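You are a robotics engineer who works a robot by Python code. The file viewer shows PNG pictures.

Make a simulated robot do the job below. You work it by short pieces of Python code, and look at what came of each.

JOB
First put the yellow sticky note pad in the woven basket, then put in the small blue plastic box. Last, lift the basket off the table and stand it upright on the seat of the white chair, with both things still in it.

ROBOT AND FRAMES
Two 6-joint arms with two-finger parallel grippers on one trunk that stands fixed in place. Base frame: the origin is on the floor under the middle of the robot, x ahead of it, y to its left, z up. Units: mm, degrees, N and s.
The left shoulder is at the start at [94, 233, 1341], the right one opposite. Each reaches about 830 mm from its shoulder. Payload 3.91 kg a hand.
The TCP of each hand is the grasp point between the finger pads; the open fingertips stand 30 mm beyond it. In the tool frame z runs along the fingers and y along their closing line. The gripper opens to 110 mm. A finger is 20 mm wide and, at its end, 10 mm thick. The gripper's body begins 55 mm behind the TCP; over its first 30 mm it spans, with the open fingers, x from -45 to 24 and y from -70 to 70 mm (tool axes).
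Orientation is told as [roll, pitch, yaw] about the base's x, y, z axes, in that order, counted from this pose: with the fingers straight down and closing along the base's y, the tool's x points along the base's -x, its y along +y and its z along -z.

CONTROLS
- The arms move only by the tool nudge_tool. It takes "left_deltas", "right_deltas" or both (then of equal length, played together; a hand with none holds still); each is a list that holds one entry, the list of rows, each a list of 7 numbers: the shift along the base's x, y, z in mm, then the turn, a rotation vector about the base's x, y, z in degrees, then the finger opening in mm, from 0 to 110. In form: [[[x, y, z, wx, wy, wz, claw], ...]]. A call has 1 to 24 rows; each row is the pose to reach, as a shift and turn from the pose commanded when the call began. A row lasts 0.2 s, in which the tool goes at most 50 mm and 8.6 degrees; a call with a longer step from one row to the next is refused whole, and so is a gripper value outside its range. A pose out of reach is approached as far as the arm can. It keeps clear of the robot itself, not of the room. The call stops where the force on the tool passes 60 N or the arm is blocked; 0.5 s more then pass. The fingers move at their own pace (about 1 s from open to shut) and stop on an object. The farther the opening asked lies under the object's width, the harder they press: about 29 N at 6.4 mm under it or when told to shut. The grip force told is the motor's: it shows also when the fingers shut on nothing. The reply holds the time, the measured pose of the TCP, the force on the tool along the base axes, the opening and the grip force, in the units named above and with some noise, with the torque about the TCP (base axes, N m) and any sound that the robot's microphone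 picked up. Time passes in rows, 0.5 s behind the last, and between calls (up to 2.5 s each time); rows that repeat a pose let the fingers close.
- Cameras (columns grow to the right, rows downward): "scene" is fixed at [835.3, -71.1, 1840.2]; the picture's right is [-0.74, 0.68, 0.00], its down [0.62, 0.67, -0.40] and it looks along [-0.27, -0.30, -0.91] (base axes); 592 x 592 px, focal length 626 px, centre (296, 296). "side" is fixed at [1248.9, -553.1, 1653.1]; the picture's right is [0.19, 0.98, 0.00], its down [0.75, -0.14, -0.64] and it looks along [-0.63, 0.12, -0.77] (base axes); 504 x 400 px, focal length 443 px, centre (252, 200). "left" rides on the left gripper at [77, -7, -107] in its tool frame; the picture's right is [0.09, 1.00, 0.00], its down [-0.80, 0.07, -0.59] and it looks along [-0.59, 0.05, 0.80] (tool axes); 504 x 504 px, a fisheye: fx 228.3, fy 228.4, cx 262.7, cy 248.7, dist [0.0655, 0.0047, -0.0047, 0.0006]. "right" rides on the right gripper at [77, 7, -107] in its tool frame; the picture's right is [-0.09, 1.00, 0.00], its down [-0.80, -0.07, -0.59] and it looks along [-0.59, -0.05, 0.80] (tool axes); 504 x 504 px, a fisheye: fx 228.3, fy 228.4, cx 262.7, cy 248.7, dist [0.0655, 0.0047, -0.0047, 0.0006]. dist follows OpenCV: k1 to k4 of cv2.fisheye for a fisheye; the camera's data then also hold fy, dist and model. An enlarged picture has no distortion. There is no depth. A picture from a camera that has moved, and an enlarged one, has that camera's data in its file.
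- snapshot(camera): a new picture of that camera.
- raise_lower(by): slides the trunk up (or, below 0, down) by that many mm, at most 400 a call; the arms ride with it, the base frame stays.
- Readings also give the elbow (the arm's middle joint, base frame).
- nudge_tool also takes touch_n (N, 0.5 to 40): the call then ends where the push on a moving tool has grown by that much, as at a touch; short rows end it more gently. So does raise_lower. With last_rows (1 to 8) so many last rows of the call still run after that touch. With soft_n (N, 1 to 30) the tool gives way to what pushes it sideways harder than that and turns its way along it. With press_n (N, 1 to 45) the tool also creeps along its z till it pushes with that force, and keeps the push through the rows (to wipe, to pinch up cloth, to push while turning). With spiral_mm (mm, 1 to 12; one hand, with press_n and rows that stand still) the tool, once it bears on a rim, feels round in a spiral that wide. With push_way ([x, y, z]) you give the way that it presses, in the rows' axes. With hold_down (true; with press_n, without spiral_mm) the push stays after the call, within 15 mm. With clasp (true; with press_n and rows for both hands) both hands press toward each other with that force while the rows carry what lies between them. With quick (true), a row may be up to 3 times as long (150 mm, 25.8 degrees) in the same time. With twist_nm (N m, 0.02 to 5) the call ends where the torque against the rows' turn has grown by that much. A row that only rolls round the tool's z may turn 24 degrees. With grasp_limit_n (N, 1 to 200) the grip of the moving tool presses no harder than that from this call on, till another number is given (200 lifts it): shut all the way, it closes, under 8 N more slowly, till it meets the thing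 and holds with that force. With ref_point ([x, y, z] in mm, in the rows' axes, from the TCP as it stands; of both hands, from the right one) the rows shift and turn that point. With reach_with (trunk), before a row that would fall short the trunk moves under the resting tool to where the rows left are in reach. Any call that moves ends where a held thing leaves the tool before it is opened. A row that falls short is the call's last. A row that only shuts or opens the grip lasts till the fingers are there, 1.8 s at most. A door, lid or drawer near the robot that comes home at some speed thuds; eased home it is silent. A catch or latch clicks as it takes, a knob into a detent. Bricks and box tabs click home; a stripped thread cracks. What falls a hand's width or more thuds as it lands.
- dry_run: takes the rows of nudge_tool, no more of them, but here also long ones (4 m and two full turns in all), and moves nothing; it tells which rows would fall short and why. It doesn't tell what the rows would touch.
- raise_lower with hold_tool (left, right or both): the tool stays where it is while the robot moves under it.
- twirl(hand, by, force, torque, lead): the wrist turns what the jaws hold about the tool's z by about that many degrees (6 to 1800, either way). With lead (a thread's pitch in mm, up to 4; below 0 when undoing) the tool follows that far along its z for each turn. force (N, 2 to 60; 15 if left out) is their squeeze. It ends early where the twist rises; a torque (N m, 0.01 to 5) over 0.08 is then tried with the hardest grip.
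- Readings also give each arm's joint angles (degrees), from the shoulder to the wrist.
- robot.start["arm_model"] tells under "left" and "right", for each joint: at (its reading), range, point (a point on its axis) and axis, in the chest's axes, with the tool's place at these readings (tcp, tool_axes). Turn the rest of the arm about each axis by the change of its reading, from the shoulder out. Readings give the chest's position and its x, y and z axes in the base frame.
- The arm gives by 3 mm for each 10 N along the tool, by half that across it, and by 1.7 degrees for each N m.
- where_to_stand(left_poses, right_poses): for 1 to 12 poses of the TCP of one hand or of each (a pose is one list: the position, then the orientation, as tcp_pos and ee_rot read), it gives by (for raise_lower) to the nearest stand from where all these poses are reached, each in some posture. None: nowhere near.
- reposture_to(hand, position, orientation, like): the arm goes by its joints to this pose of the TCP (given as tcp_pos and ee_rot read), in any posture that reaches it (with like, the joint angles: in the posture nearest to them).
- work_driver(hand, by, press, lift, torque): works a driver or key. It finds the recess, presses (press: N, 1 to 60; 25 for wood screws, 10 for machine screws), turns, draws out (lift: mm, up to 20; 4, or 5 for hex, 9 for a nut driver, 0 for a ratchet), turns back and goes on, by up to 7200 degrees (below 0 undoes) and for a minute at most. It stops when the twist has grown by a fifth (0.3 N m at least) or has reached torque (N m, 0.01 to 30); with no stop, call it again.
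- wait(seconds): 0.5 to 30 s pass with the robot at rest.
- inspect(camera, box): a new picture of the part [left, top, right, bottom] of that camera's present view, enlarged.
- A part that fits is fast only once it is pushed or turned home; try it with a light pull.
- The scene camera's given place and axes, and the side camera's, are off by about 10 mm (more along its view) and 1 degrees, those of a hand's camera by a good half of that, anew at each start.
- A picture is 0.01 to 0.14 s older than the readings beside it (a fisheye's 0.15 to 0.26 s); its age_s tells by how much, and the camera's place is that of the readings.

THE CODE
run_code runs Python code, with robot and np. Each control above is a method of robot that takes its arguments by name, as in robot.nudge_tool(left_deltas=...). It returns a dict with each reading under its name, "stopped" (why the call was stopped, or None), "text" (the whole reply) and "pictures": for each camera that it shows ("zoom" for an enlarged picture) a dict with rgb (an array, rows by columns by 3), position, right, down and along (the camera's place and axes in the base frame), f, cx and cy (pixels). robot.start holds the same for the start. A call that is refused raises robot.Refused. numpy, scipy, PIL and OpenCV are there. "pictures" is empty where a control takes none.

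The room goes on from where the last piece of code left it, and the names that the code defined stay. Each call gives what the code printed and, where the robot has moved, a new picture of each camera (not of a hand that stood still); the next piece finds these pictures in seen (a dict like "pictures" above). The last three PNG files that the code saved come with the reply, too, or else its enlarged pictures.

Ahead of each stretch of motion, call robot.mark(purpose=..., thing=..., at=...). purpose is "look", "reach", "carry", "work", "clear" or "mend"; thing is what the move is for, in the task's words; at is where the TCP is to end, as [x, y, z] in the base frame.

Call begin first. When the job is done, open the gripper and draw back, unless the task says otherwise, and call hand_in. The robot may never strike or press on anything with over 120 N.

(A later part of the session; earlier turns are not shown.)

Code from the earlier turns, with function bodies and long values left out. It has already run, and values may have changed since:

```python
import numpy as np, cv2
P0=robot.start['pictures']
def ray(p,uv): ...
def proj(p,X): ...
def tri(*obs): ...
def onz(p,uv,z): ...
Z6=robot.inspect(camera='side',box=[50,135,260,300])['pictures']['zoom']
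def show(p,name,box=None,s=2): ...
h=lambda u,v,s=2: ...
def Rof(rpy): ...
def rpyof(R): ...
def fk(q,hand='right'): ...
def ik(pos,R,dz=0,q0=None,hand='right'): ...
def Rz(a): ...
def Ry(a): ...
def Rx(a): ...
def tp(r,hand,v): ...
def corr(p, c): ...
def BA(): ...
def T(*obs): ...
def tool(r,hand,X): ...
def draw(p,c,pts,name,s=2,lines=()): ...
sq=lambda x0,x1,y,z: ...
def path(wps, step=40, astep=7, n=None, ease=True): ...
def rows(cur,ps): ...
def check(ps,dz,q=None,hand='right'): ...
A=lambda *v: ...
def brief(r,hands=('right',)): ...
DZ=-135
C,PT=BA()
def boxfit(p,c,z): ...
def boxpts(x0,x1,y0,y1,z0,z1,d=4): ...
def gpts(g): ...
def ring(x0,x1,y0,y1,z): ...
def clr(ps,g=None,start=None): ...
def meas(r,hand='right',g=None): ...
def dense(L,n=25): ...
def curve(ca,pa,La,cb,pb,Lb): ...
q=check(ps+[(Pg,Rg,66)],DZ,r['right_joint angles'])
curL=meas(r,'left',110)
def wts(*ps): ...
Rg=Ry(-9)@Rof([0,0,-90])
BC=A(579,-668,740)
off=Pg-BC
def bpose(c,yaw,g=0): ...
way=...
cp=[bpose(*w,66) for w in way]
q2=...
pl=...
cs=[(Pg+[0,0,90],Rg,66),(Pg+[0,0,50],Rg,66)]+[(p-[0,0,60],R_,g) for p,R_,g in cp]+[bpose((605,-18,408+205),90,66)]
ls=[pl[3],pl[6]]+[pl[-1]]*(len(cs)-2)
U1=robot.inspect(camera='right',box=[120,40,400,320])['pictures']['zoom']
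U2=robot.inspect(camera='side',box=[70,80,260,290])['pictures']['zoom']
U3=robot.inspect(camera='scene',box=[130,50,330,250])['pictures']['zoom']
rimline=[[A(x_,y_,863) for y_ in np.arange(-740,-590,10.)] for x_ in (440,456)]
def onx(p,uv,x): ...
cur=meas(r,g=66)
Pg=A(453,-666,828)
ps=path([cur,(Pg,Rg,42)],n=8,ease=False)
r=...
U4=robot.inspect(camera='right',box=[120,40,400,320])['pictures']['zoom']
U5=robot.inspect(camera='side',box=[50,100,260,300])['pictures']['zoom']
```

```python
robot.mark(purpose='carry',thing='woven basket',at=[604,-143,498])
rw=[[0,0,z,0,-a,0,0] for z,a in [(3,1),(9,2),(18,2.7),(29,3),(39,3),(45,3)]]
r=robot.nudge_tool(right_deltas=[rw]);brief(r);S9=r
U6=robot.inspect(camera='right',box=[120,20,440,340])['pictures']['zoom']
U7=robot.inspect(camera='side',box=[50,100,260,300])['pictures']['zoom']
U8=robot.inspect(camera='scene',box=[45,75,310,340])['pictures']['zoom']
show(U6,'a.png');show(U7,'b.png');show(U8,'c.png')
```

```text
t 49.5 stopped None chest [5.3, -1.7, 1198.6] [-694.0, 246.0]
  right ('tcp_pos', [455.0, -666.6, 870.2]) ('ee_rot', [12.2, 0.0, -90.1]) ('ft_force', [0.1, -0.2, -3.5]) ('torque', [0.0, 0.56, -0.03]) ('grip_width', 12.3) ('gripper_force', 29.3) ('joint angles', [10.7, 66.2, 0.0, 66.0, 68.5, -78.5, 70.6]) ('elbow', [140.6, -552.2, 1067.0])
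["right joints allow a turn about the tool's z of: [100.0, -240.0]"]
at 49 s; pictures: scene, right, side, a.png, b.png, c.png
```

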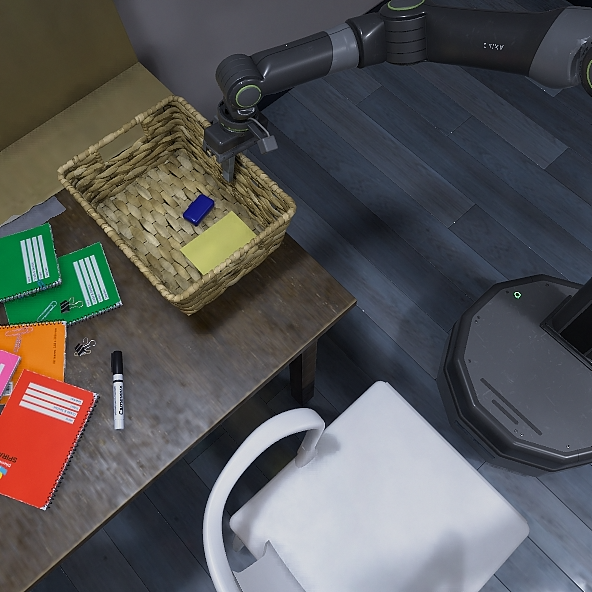

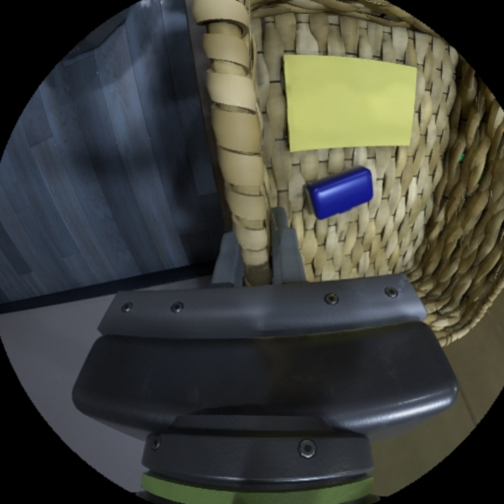

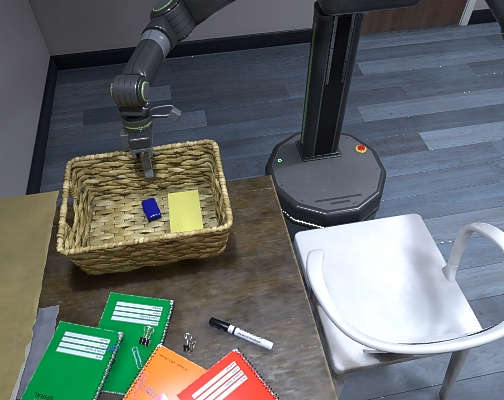

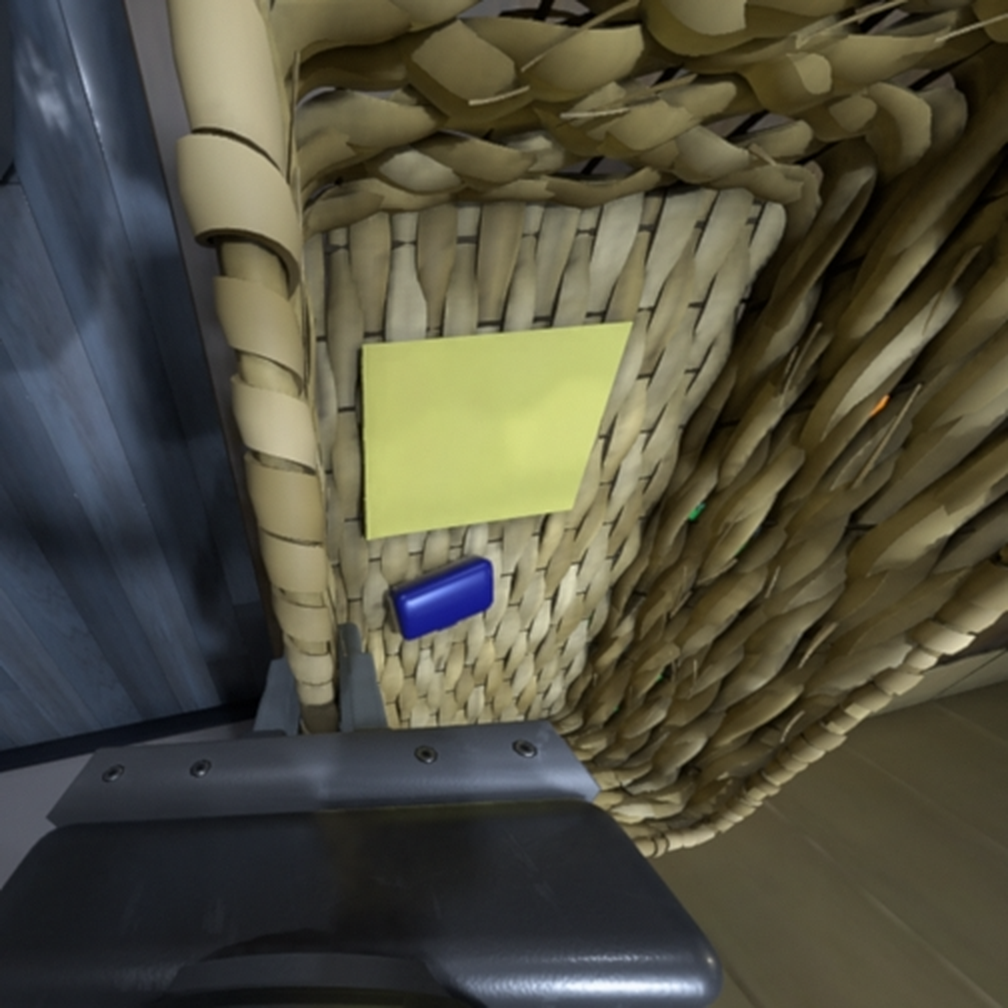

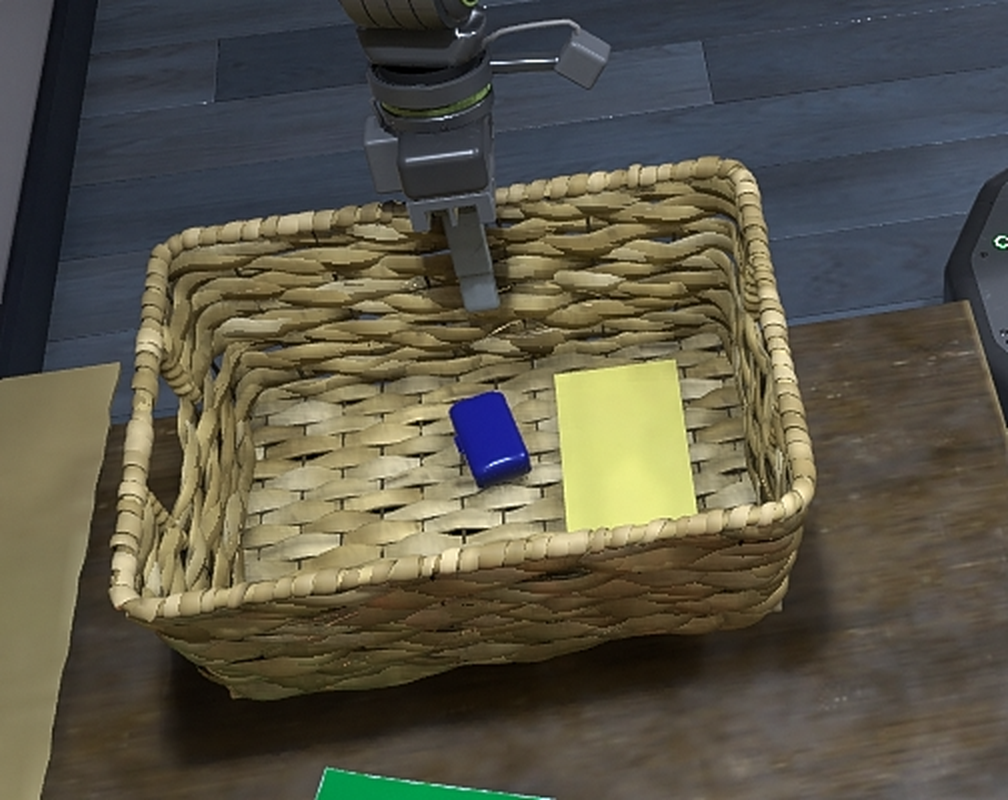

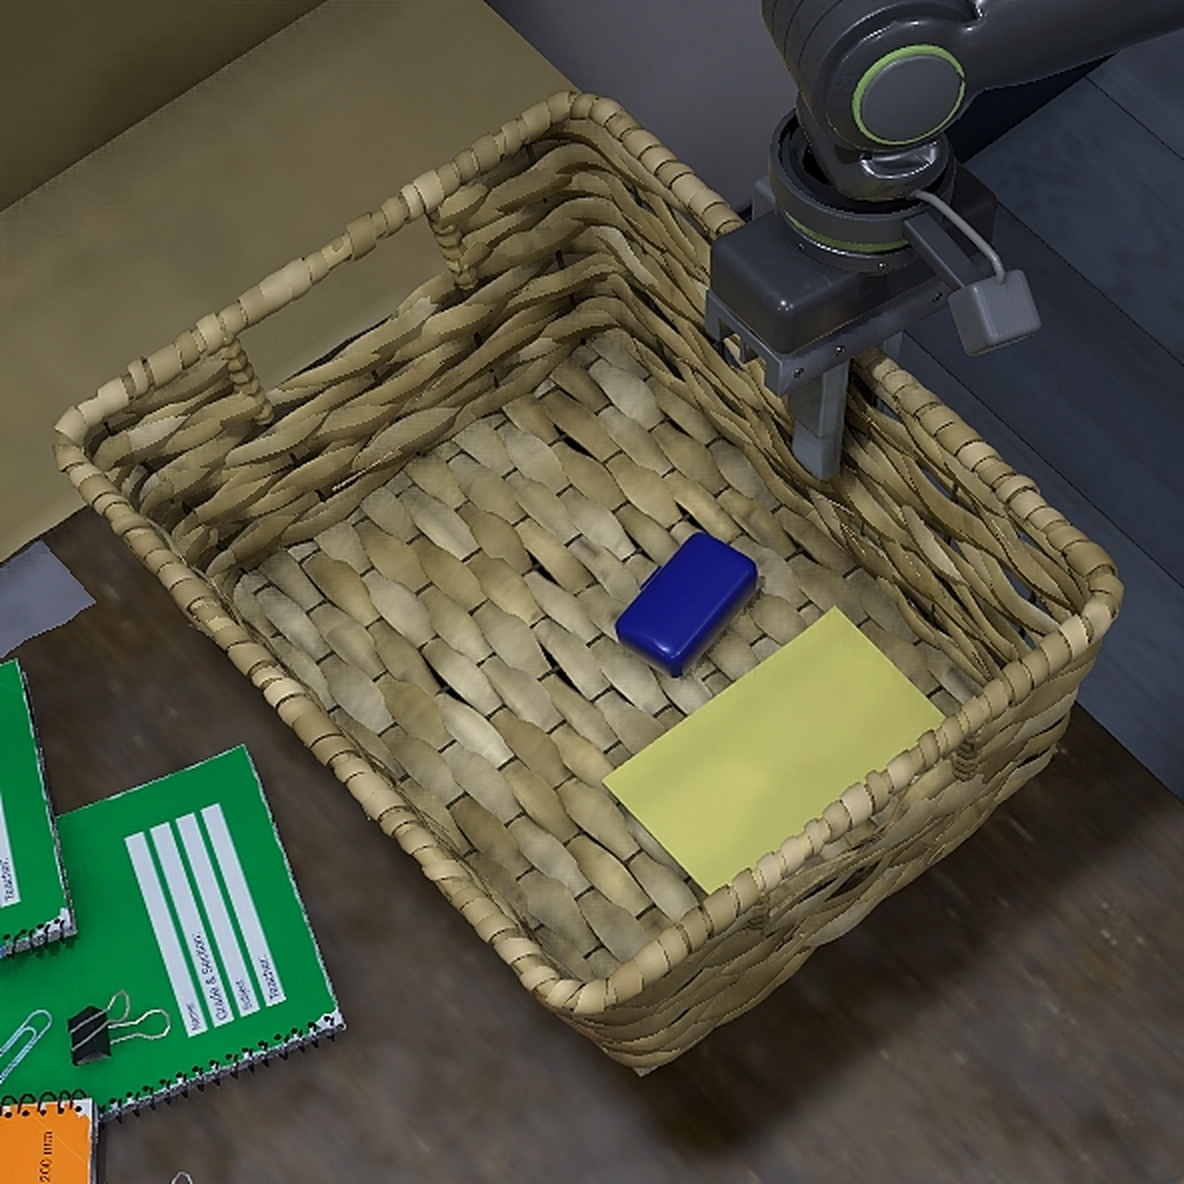

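```python
print('marker',onz(corr(P0['scene'],C['scene']),(117,352),748),onz(corr(P0['scene'],C['scene']),(119,430),748))
cur=meas(r,g=0)
off=A(-126,0,87.4);c0=cur[0]-off;print(c0)
def bpose(c,yaw,tilt=12.2,g=0): return (A(*c)+Rz(yaw)@off,Rz(yaw)@Rof([tilt,0,-90]),g)
way=[((582,-560,790),9),((590,-400,790),32),((600,-240,783),60),((605,-100,765),83,11.5),((605,-16,700),90,10.6)]
ps=path([cur]+[bpose(*w) for w in way],step=32,astep=6,n=24)
q=check(ps,DZ,r['right_joint angles'])
d=robot.dry_run(right_deltas=rows(cur,ps))['text'];print(d)
if 'short' not in d:
    r=robot.nudge_tool(right_deltas=rows(cur,ps));brief(r);S10=r
    U6=robot.inspect(camera='left',box=[0,0,230,300])['pictures']['zoom']
    U7=robot.inspect(camera='side',box=[254,130,504,400])['pictures']['zoom']
    U8=robot.inspect(camera='scene',box=[192,192,592,592])['pictures']['zoom']
    show(U6,'a.png');show(U7,'b.png');show(U8,'c.png')
```

```text
marker [ 829.3 -571.8  748. ] [ 911.  -453.5  748. ]
[ 581.  -666.6  782.8]
   [ 455. -656.  871.] [ 12.   0. -89.] 0 [ 10.5  66.2   0.   68.4  68.3 -79.5  71.9] 0.0 [ 143. -554. 1060.] [ 415. -656. 1057.]
   [ 455. -634.  874.] [ 12.   0. -87.] 0 [  8.8  66.3   0.   73.7  68.3 -80.   74.4] 0.0 [ 136. -554. 1059.] [ 415. -636. 1060.]
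   [ 456. -607.  876.] [ 12.   0. -84.] 0 [  7.5  65.9   0.   79.5  68.  -81.1  76.6] 0.0 [ 131. -553. 1056.] [ 416. -611. 1062.]
   [ 458. -580.  877.] [ 12.  -0. -81.] 0 [  6.9  64.9   0.   84.5  67.1 -82.4  77.6] 0.0 [ 130. -551. 1050.] [ 418. -586. 1063.]
   [ 461. -553.  877.] [ 12.   0. -77.] 0 [  7.3  63.1   0.   88.5  65.8 -84.5  77.1] 0.0 [ 132. -546. 1040.] [ 422. -562. 1063.]
   [ 466. -527.  877.] [ 12.  -0. -72.] 0 [  8.6  60.6   0.   91.3  64.1 -87.1  74.9] 0.0 [ 139. -539. 1028.] [ 428. -540. 1063.]
   [ 472. -504.  877.] [ 12.   0. -66.] 0 [ 10.2  57.8   0.   93.2  62.3 -90.   72.1] 0.0 [ 149. -529. 1015.] [ 435. -520. 1063.]
   [ 479. -481.  877.] [ 12.   0. -61.] 0 [ 12.1  54.8   0.   94.6  60.5 -93.   68.9] 0.0 [ 160. -518. 1002.] [ 443. -501. 1063.]
   [ 486. -459.  877.] [ 12.   0. -56.] 0 [ 14.1  51.4   0.   95.7  58.4 -96.1  65.5] 0.0 [ 172. -505.  989.] [ 453. -481. 1063.]
   [ 494. -437.  877.] [ 12.   0. -51.] 0 [ 16.3  47.9   0.   96.1  56.  -99.1  61.5] 0.0 [ 187. -490.  977.] [ 463. -462. 1063.]
   [ 504. -416.  876.] [ 12.   0. -46.] 0 [  18.6   44.2    0.    95.8   53.5 -101.9   57.2] 0.0 [ 202. -473.  965.] [ 475. -444. 1061.]
   [ 514. -396.  874.] [ 12.   0. -41.] 0 [  21.    40.4    0.    94.9   50.8 -104.4   52.5] 0.0 [ 218. -455.  956.] [ 488. -426. 1060.]
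   [ 525. -375.  873.] [ 12.   0. -36.] 0 [  23.3   36.6    0.    93.7   47.9 -106.7   47.6] 0.0 [ 234. -435.  948.] [ 502. -407. 1058.]
   [ 536. -352.  871.] [ 12.   0. -31.] 0 [  25.6   32.6    0.    92.3   44.7 -108.7   42.7] 0.0 [ 250. -413.  941.] [ 515. -386. 1056.]
   [ 547. -328.  869.] [ 12.  -0. -25.] 0 [  27.9   28.5    0.    90.6   41.3 -110.4   37.7] 0.0 [ 265. -390.  936.] [ 530. -364. 1054.]
   [ 558. -303.  866.] [ 12.  -0. -20.] 0 [  30.3   24.5    0.    88.2   37.7 -111.6   32.5] 0.0 [ 281. -365.  933.] [ 545. -340. 1052.]
   [ 570. -279.  863.] [ 12.  -0. -15.] 0 [  32.6   20.6    0.    85.5   34.  -112.2   27.4] 0.0 [ 294. -341.  932.] [ 559. -316. 1049.]
   [ 580. -254.  859.] [ 12.  -0. -11.] 0 [  34.6   16.8    0.    82.6   30.4 -112.3   22.9] 0.0 [ 306. -318.  933.] [ 573. -292. 1045.]
   [ 589. -229.  853.] [12. -0. -7.] 0 [  36.3   13.2    0.    79.7   26.9 -111.7   19.3] 0.0 [ 315. -294.  934.] [ 584. -266. 1039.]
   [ 595. -204.  843.] [11.  0. -5.] 0 [  37.4    9.7    0.    76.8   23.4 -110.3   16.5] 0.0 [ 319. -273.  934.] [ 592. -241. 1030.]
   [ 600. -182.  828.] [11.  0. -3.] 0 [  38.     6.6    0.    73.2   20.2 -107.7   14.1] 0.0 [ 321. -253.  933.] [ 598. -219. 1014.]
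   [ 603. -162.  809.] [11.  0. -1.] 0 [  38.4    3.9    0.    69.3   17.4 -104.4   12.2] 0.0 [ 321. -237.  933.] [ 602. -198.  996.]
   [ 605. -148.  795.] [11.  0. -0.] 0 [  38.7    2.1    0.    66.2   15.6 -101.7   11.3] 0.0 [ 321. -225.  933.] [ 604. -184.  981.]
   [ 605. -142.  787.] [11.  0. -0.] 0 [  38.7    1.3    0.    64.8   14.8 -100.3   11.1] 0.0 [ 321. -220.  933.] [ 605. -177.  974.]
every row is in reach
t 55.4 stopped None chest [5.6, 1.9, 1197.6] [-694.0, 246.0]
  right ('tcp_pos', [605.2, -143.2, 787.5]) ('ee_rot', [10.9, -0.3, 0.0]) ('ft_force', [-1.0, -0.4, -4.3]) ('torque', [-0.54, -0.03, 0.01]) ('grip_width', 12.3) ('gripper_force', 28.5) ('joint angles', [37.7, 1.4, 0.0, 66.3, 15.0, -100.2, 10.9]) ('elbow', [316.2, -219.4, 931.6])
["right joints allow a turn about the tool's z of: [160.0, -180.0]"]
at 55 s; pictures: scene, right, side, a.png, b.png, c.png
```

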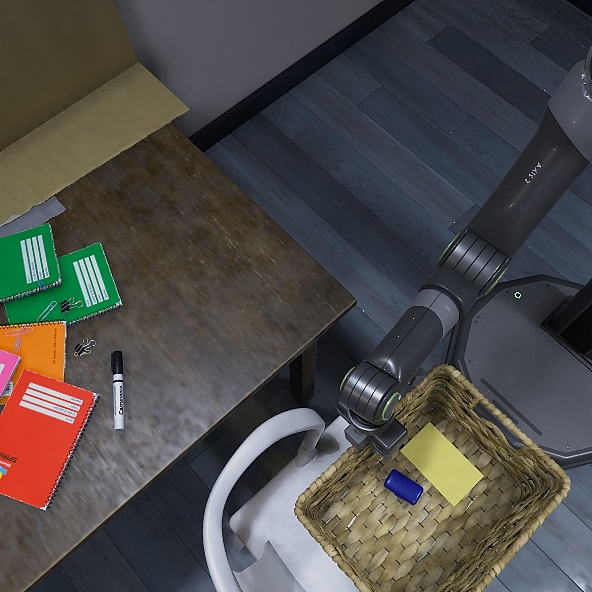

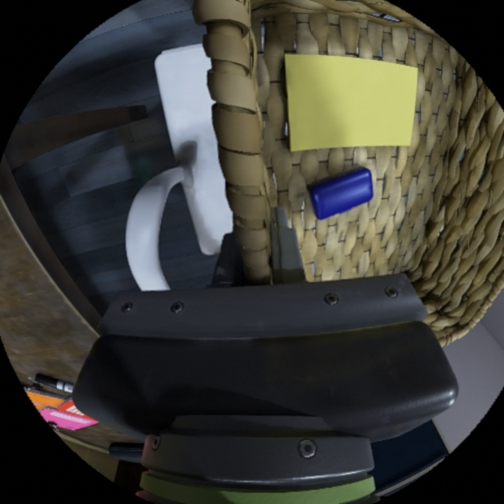

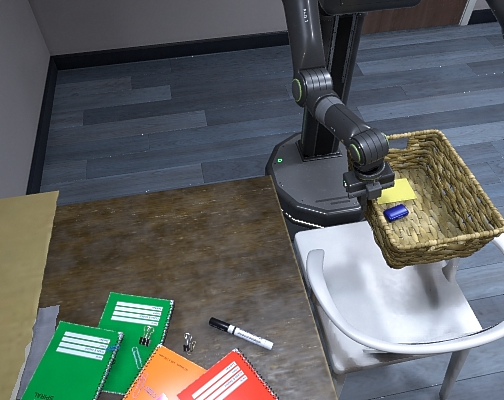

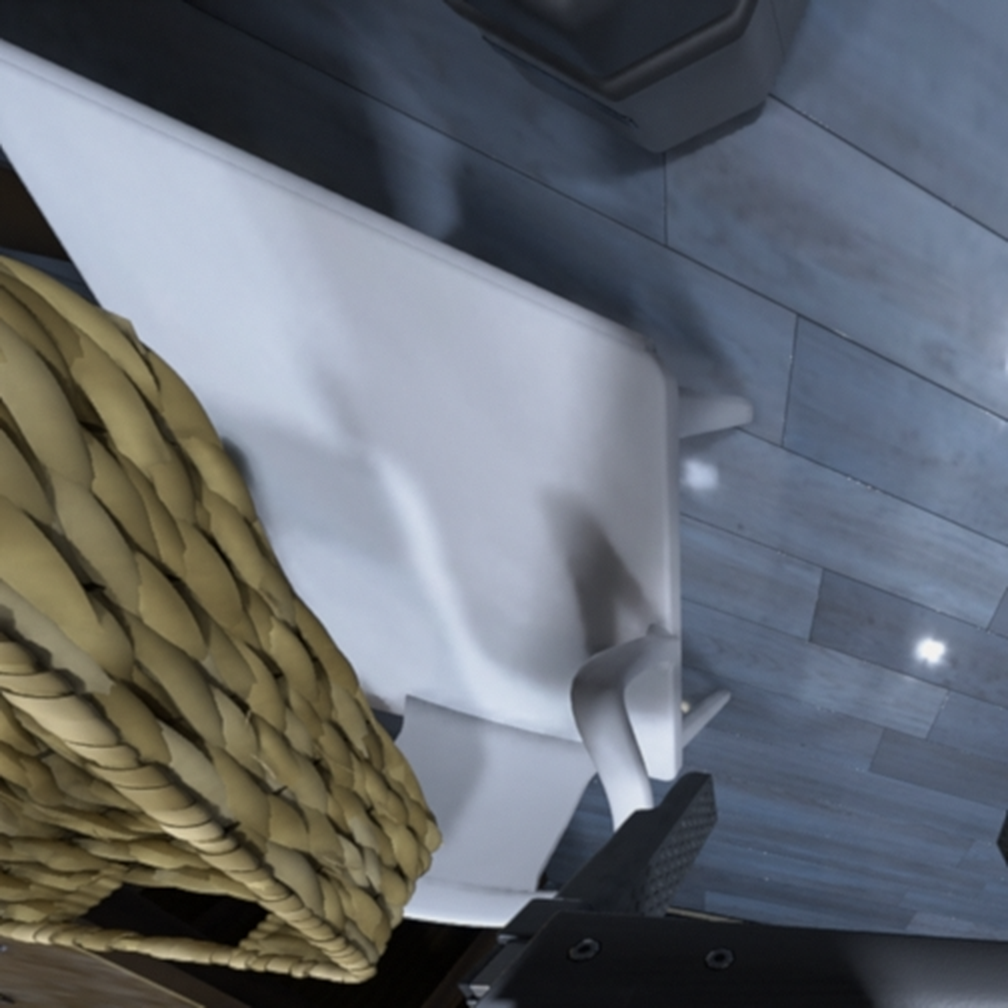

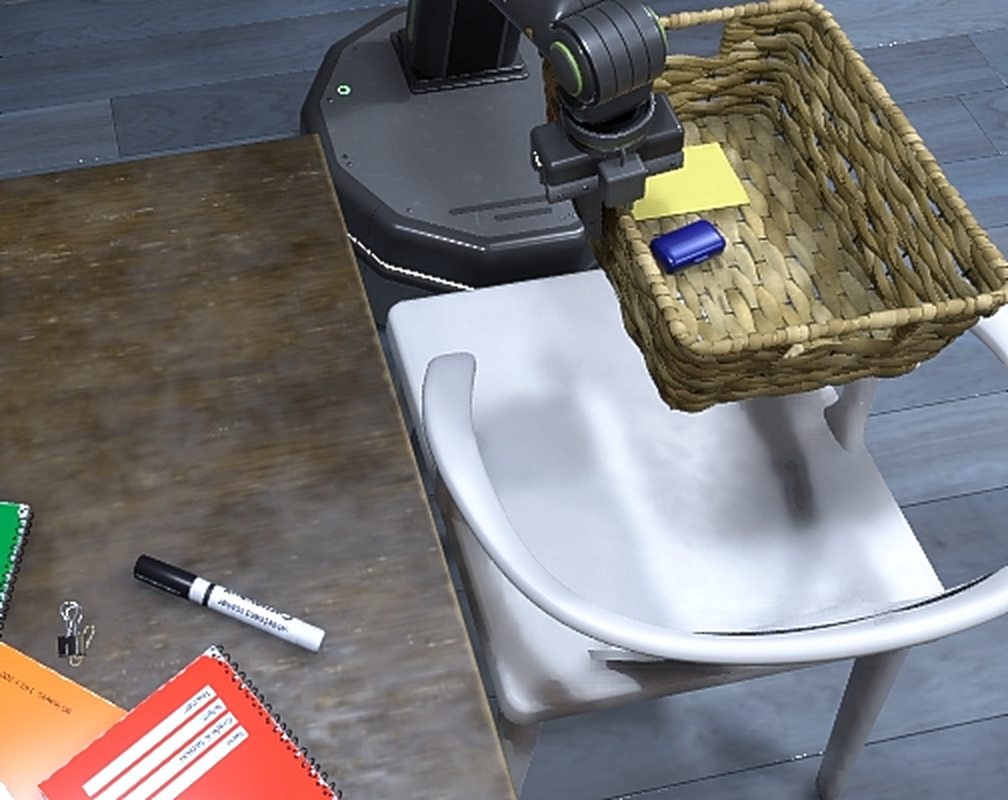

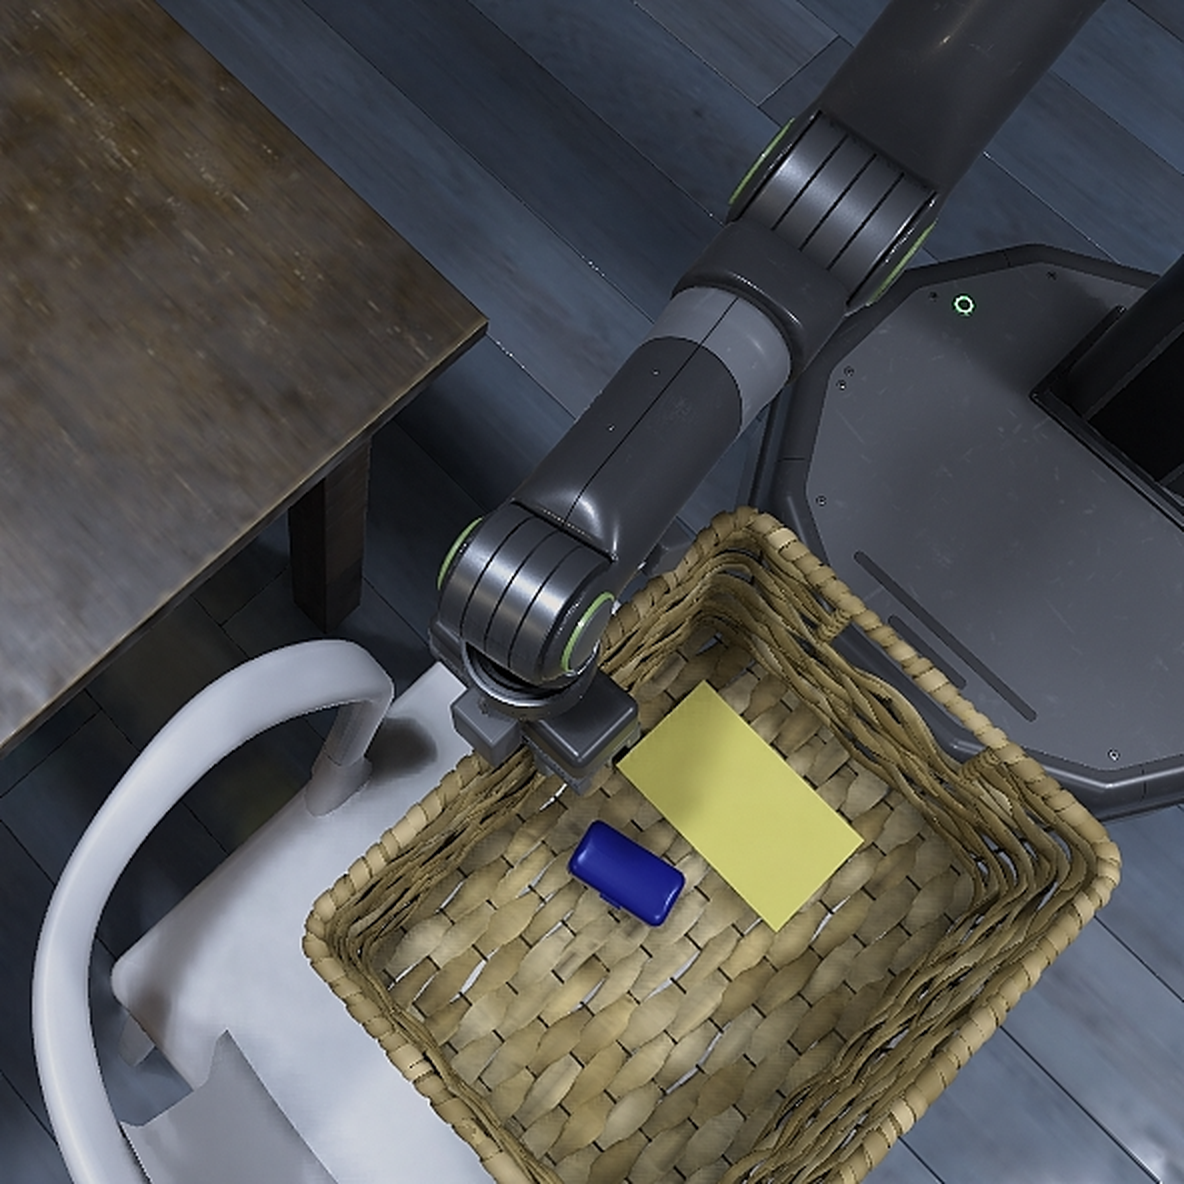

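```python
U9=robot.inspect(camera='right',box=[90,120,270,300])['pictures']['zoom']
arm=[A(652,-250,430),A(635,-249,500),A(627,-249,555),A(625,-255,597),A(636,-264,626),A(664,-279,642),A(705,-296,640)]
draw(U9,'right',[],'a.png',2,[arm,[a+[0,14,0] for a in arm]])
armL=[A(a[0],-60-a[1],a[2]) for a in arm]
foot=[A(445,-130,410),A(765,-130,410),A(765,100,410),A(445,100,410),A(445,-130,410)]
seat=[A(412,-253,410),A(868,-253,410),A(868,196,410),A(412,196,410),A(412,-253,410)]
draw(U6,'left',[PT['plate']],'b.png',2,[armL,[a-[0,14,0] for a in armL],foot,seat])
```

```text
at 55 s; pictures: a.png, b.png
```

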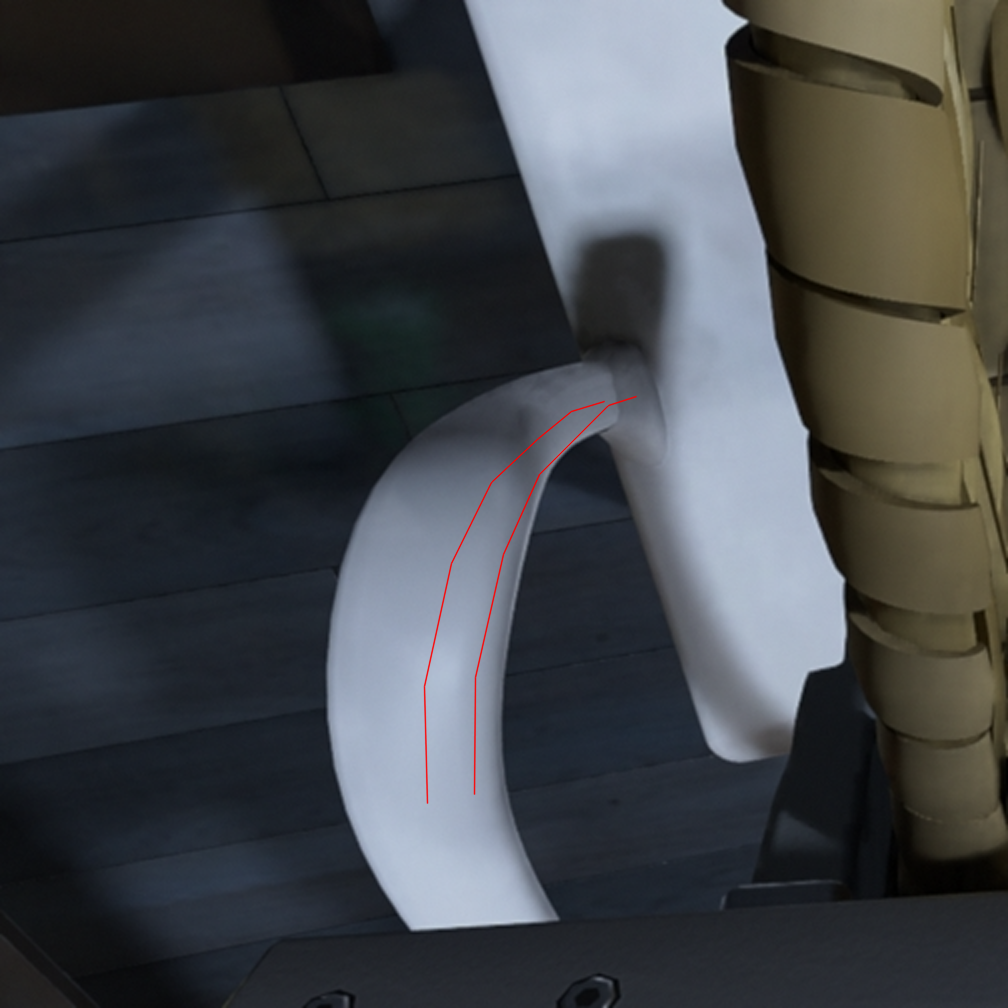

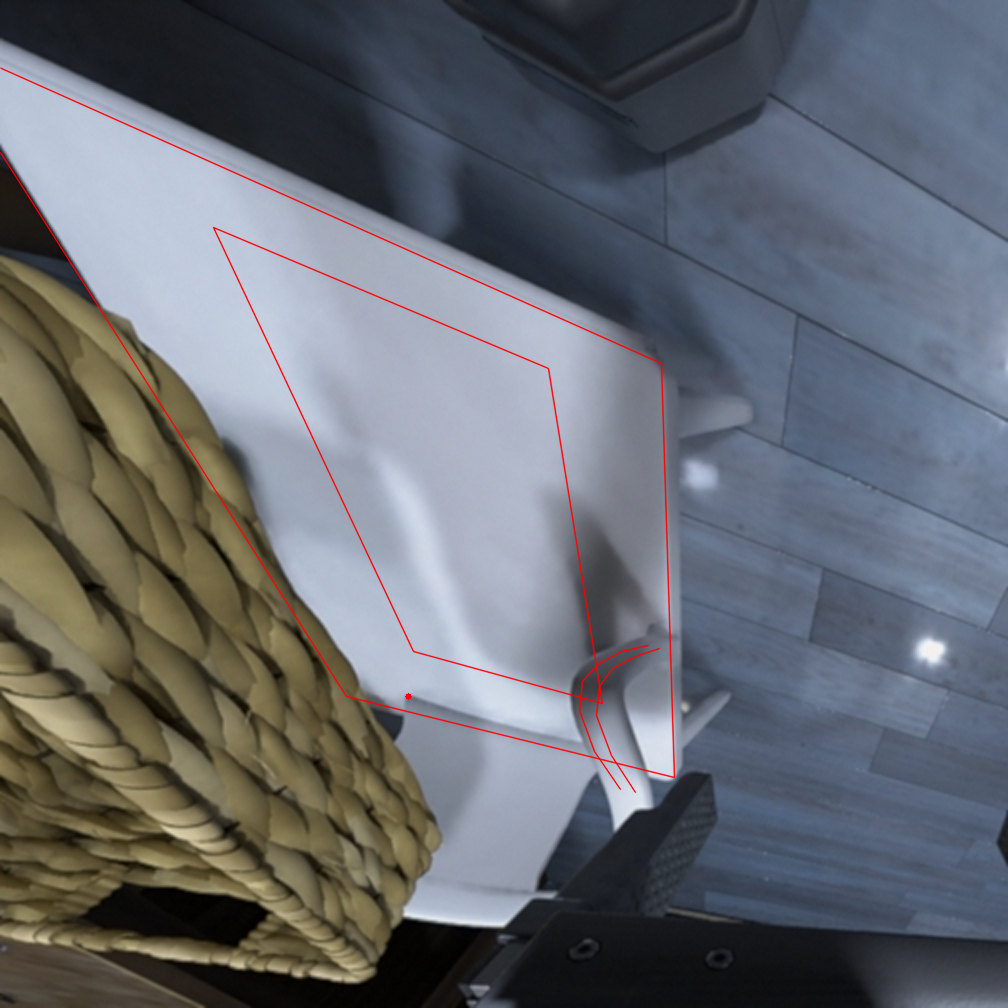

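```python
robot.mark(purpose='carry',thing='woven basket',at=[613,-130,498])
cur=meas(r,g=0)
ps=path([cur,(cur[0]+[8,13,-50],Rx(-0.4)@cur[1],0)],n=4)
d=robot.dry_run(right_deltas=rows(cur,ps+[(ps[-1][0]-[0,0,45],ps[-1][1],0)]))['text'];print(d)
if 'short' not in d:
    r=robot.nudge_tool(right_deltas=rows(cur,ps));brief(r)
    if r['stopped'] is None and abs(r['right_ft_force'][2]+4)<2.5:
        r=robot.raise_lower(by=-208);brief(r,('right','left'));DZ-=208
U6=robot.inspect(camera='left',box=[0,0,230,300])['pictures']['zoom']
U7=robot.inspect(camera='side',box=[254,150,504,400])['pictures']['zoom']
U8=robot.inspect(camera='scene',box=[192,252,532,592])['pictures']['zoom']
show(U6,'a.png');show(U7,'b.png');show(U8,'c.png',s=1.5)
```

```text
every row is in reach
t 56.7 stopped None chest [5.7, 2.1, 1197.6] [-694.0, 246.0]
  right ('tcp_pos', [613.5, -130.9, 737.5]) ('ee_rot', [10.2, -0.1, -0.1]) ('ft_force', [-0.1, 0.6, -4.6]) ('torque', [-0.52, -0.02, 0.01]) ('grip_width', 12.3) ('gripper_force', 29.2) ('joint angles', [39.5, -0.1, 0.0, 53.4, 13.1, -89.5, 9.4]) ('elbow', [321.9, -210.9, 939.6])
["right joints allow a turn about the tool's z of: [160.0, -180.0]"]
t 59.8 stopped None chest [5.0, 2.2, 989.9] [-486.0, 454.0]
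  right ('tcp_pos', [613.8, -130.5, 531.1]) ('ee_rot', [10.1, -0.1, -0.1]) ('ft_force', [0.1, 0.3, -4.7]) ('torque', [-0.54, 0.0, -0.04]) ('grip_width', 12.3) ('gripper_force', 28.6) ('joint angles', [39.8, -0.2, 0.0, 53.1, 13.0, -89.4, 9.5]) ('elbow', [321.6, -209.7, 735.1])
  left ('tcp_pos', [489.4, 413.2, 668.9]) ('ee_rot', [0.1, -10.1, 12.0]) ('ft_force', [0.1, 0.2, 0.1]) ('torque', [0.0, -0.01, -0.02]) ('grip_width', 109.9) ('gripper_force', 0.0) ('joint angles', [16.1, 40.8, 0.0, 104.4, 40.2, -106.8, 24.8]) ('elbow', [191.9, 461.5, 745.0])
at 60 s; pictures: scene, right, left, side, a.png, b.png, c.png
```

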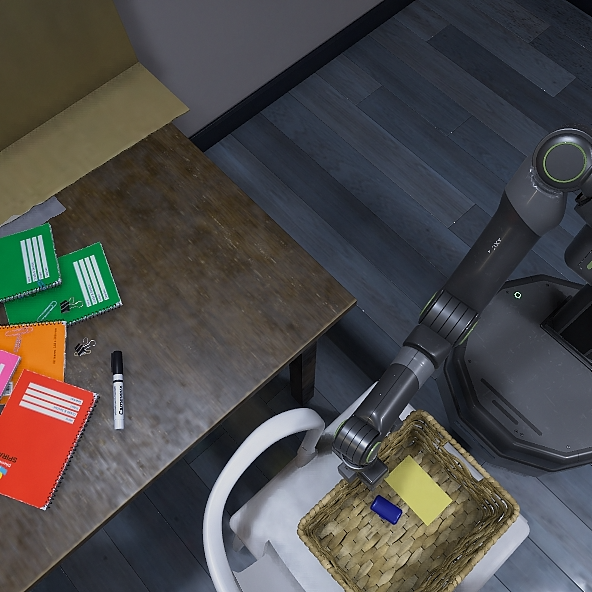

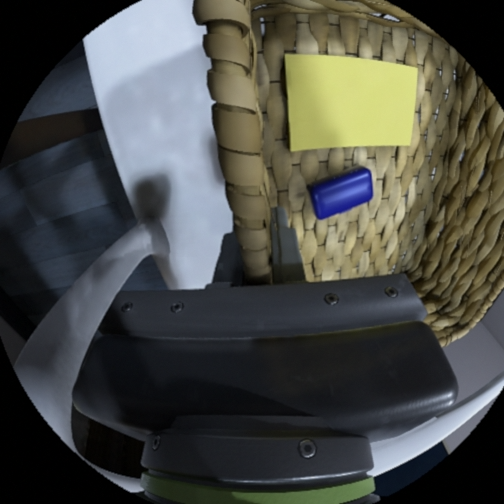

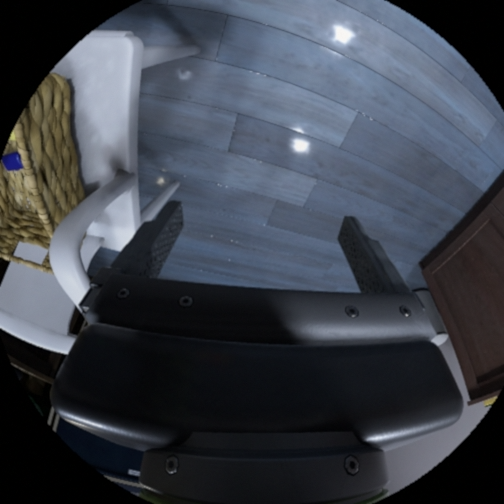

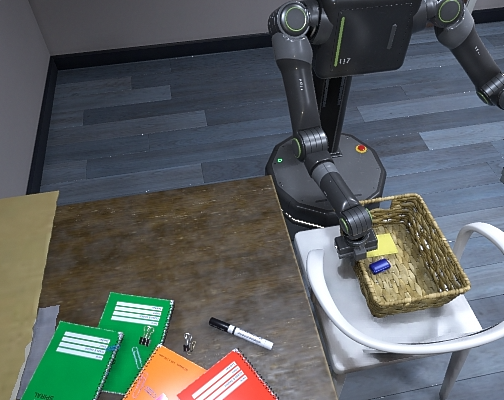

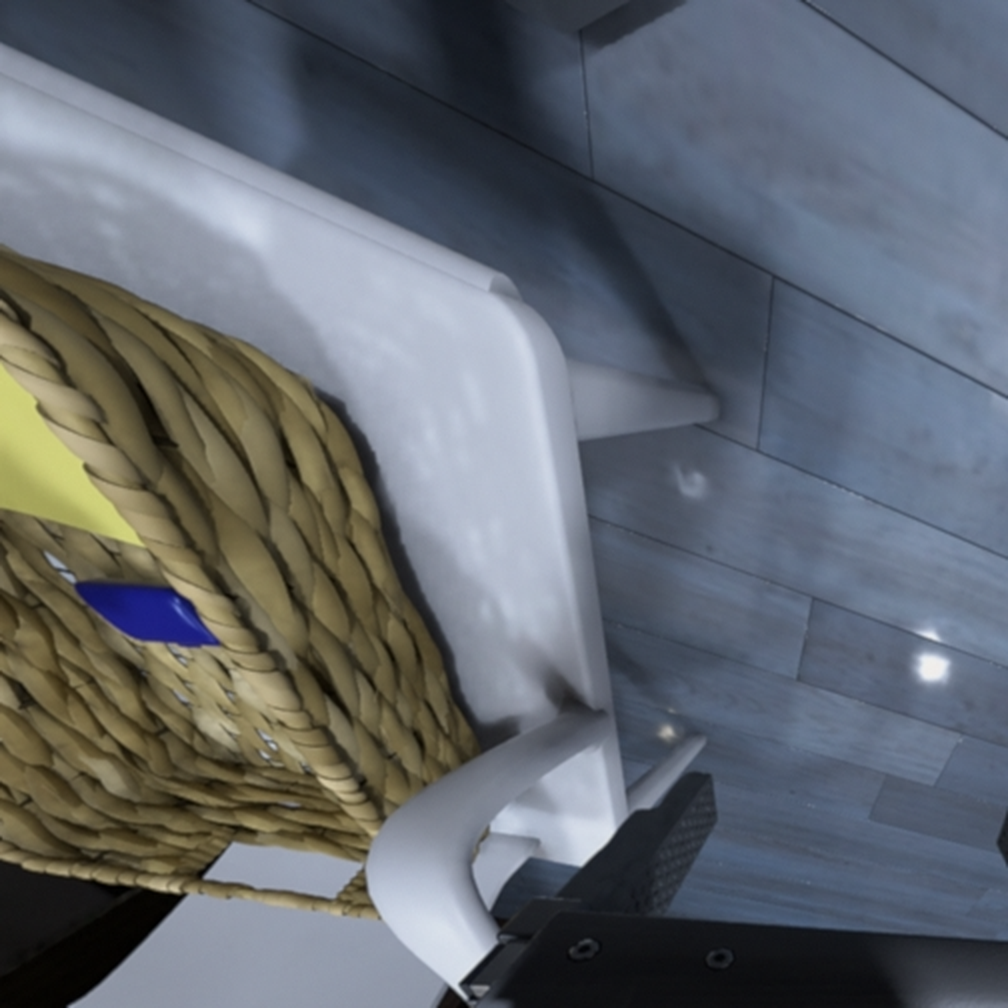

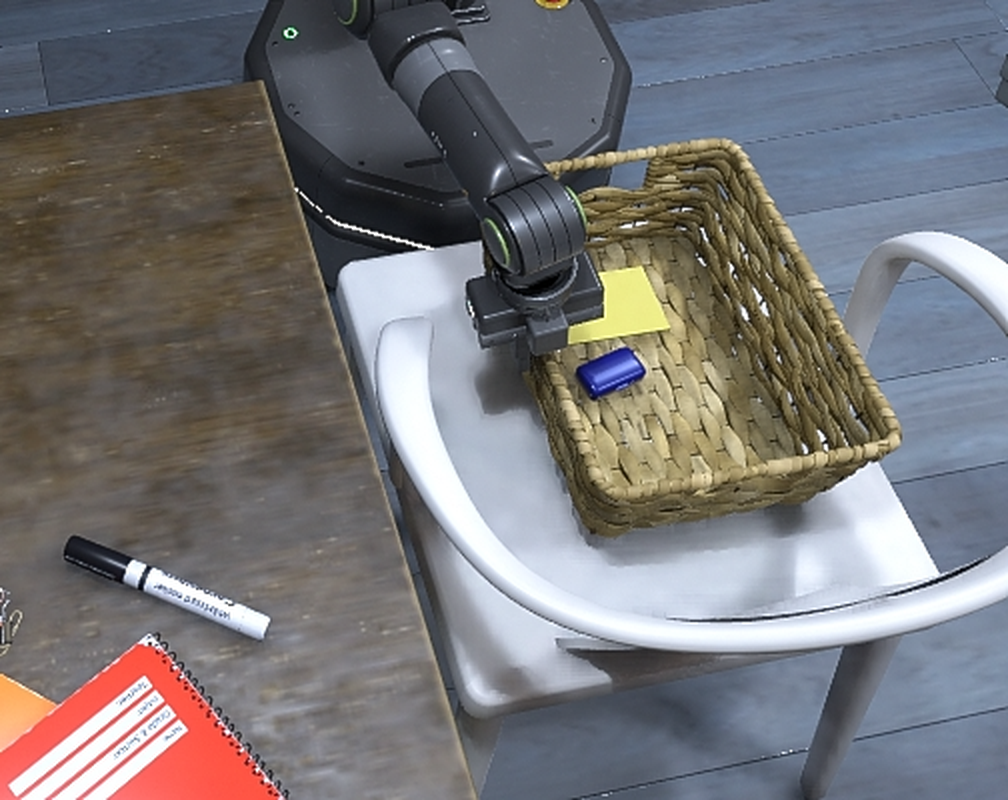

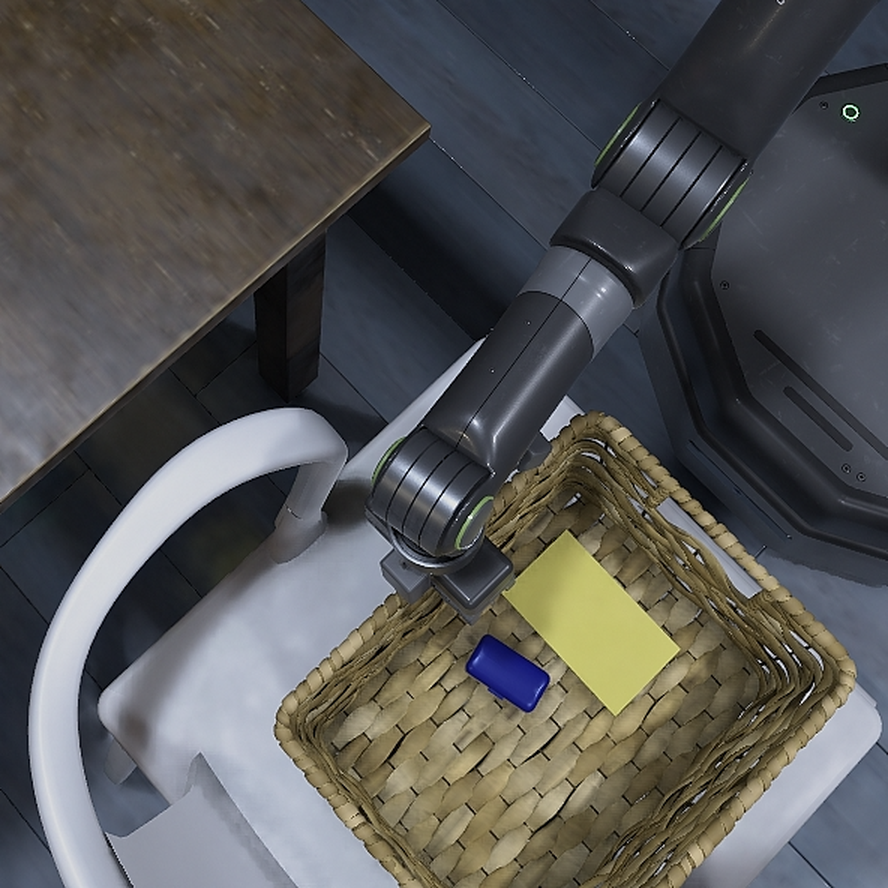

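```python
zs=[-4,-8,-12,-15,-18]+list(np.arange(-20,-46,-2.0))
r=robot.nudge_tool(right_deltas=[[[0,0,float(z),0,0,0,0] for z in zs]],touch_n=4);brief(r)
U6=robot.inspect(camera='left',box=[0,0,230,300])['pictures']['zoom']
U7=robot.inspect(camera='side',box=[320,190,490,350])['pictures']['zoom']
show(U6,'a.png');show(U7,'b.png')
```

```text
t 63.5 stopped stopped in row 16 (right hand): the force on the tool changed by as much as was asked; the commanded pose now lies on the row's line, as far along as the tool got chest [4.9, 2.2, 989.8] [-486.0, 454.0]
  right ('tcp_pos', [613.9, -131.3, 496.1]) ('ee_rot', [10.7, -0.3, -0.1]) ('ft_force', [1.2, 0.1, -3.2]) ('torque', [-0.45, -0.08, -0.04]) ('grip_width', 12.3) ('gripper_force', 28.9) ('joint angles', [40.7, 0.0, 0.0, 44.6, 14.0, -81.9, 7.7]) ('elbow', [326.9, -206.4, 739.1])
["right joints allow a turn about the tool's z of: [160.0, -180.0]", "stopped in row 16 (right hand): the force on the tool changed by as much as was asked; the commanded pose now lies on the row's line, as far along as the tool got"]
at 63 s; pictures: scene, right, side, a.png, b.png
```

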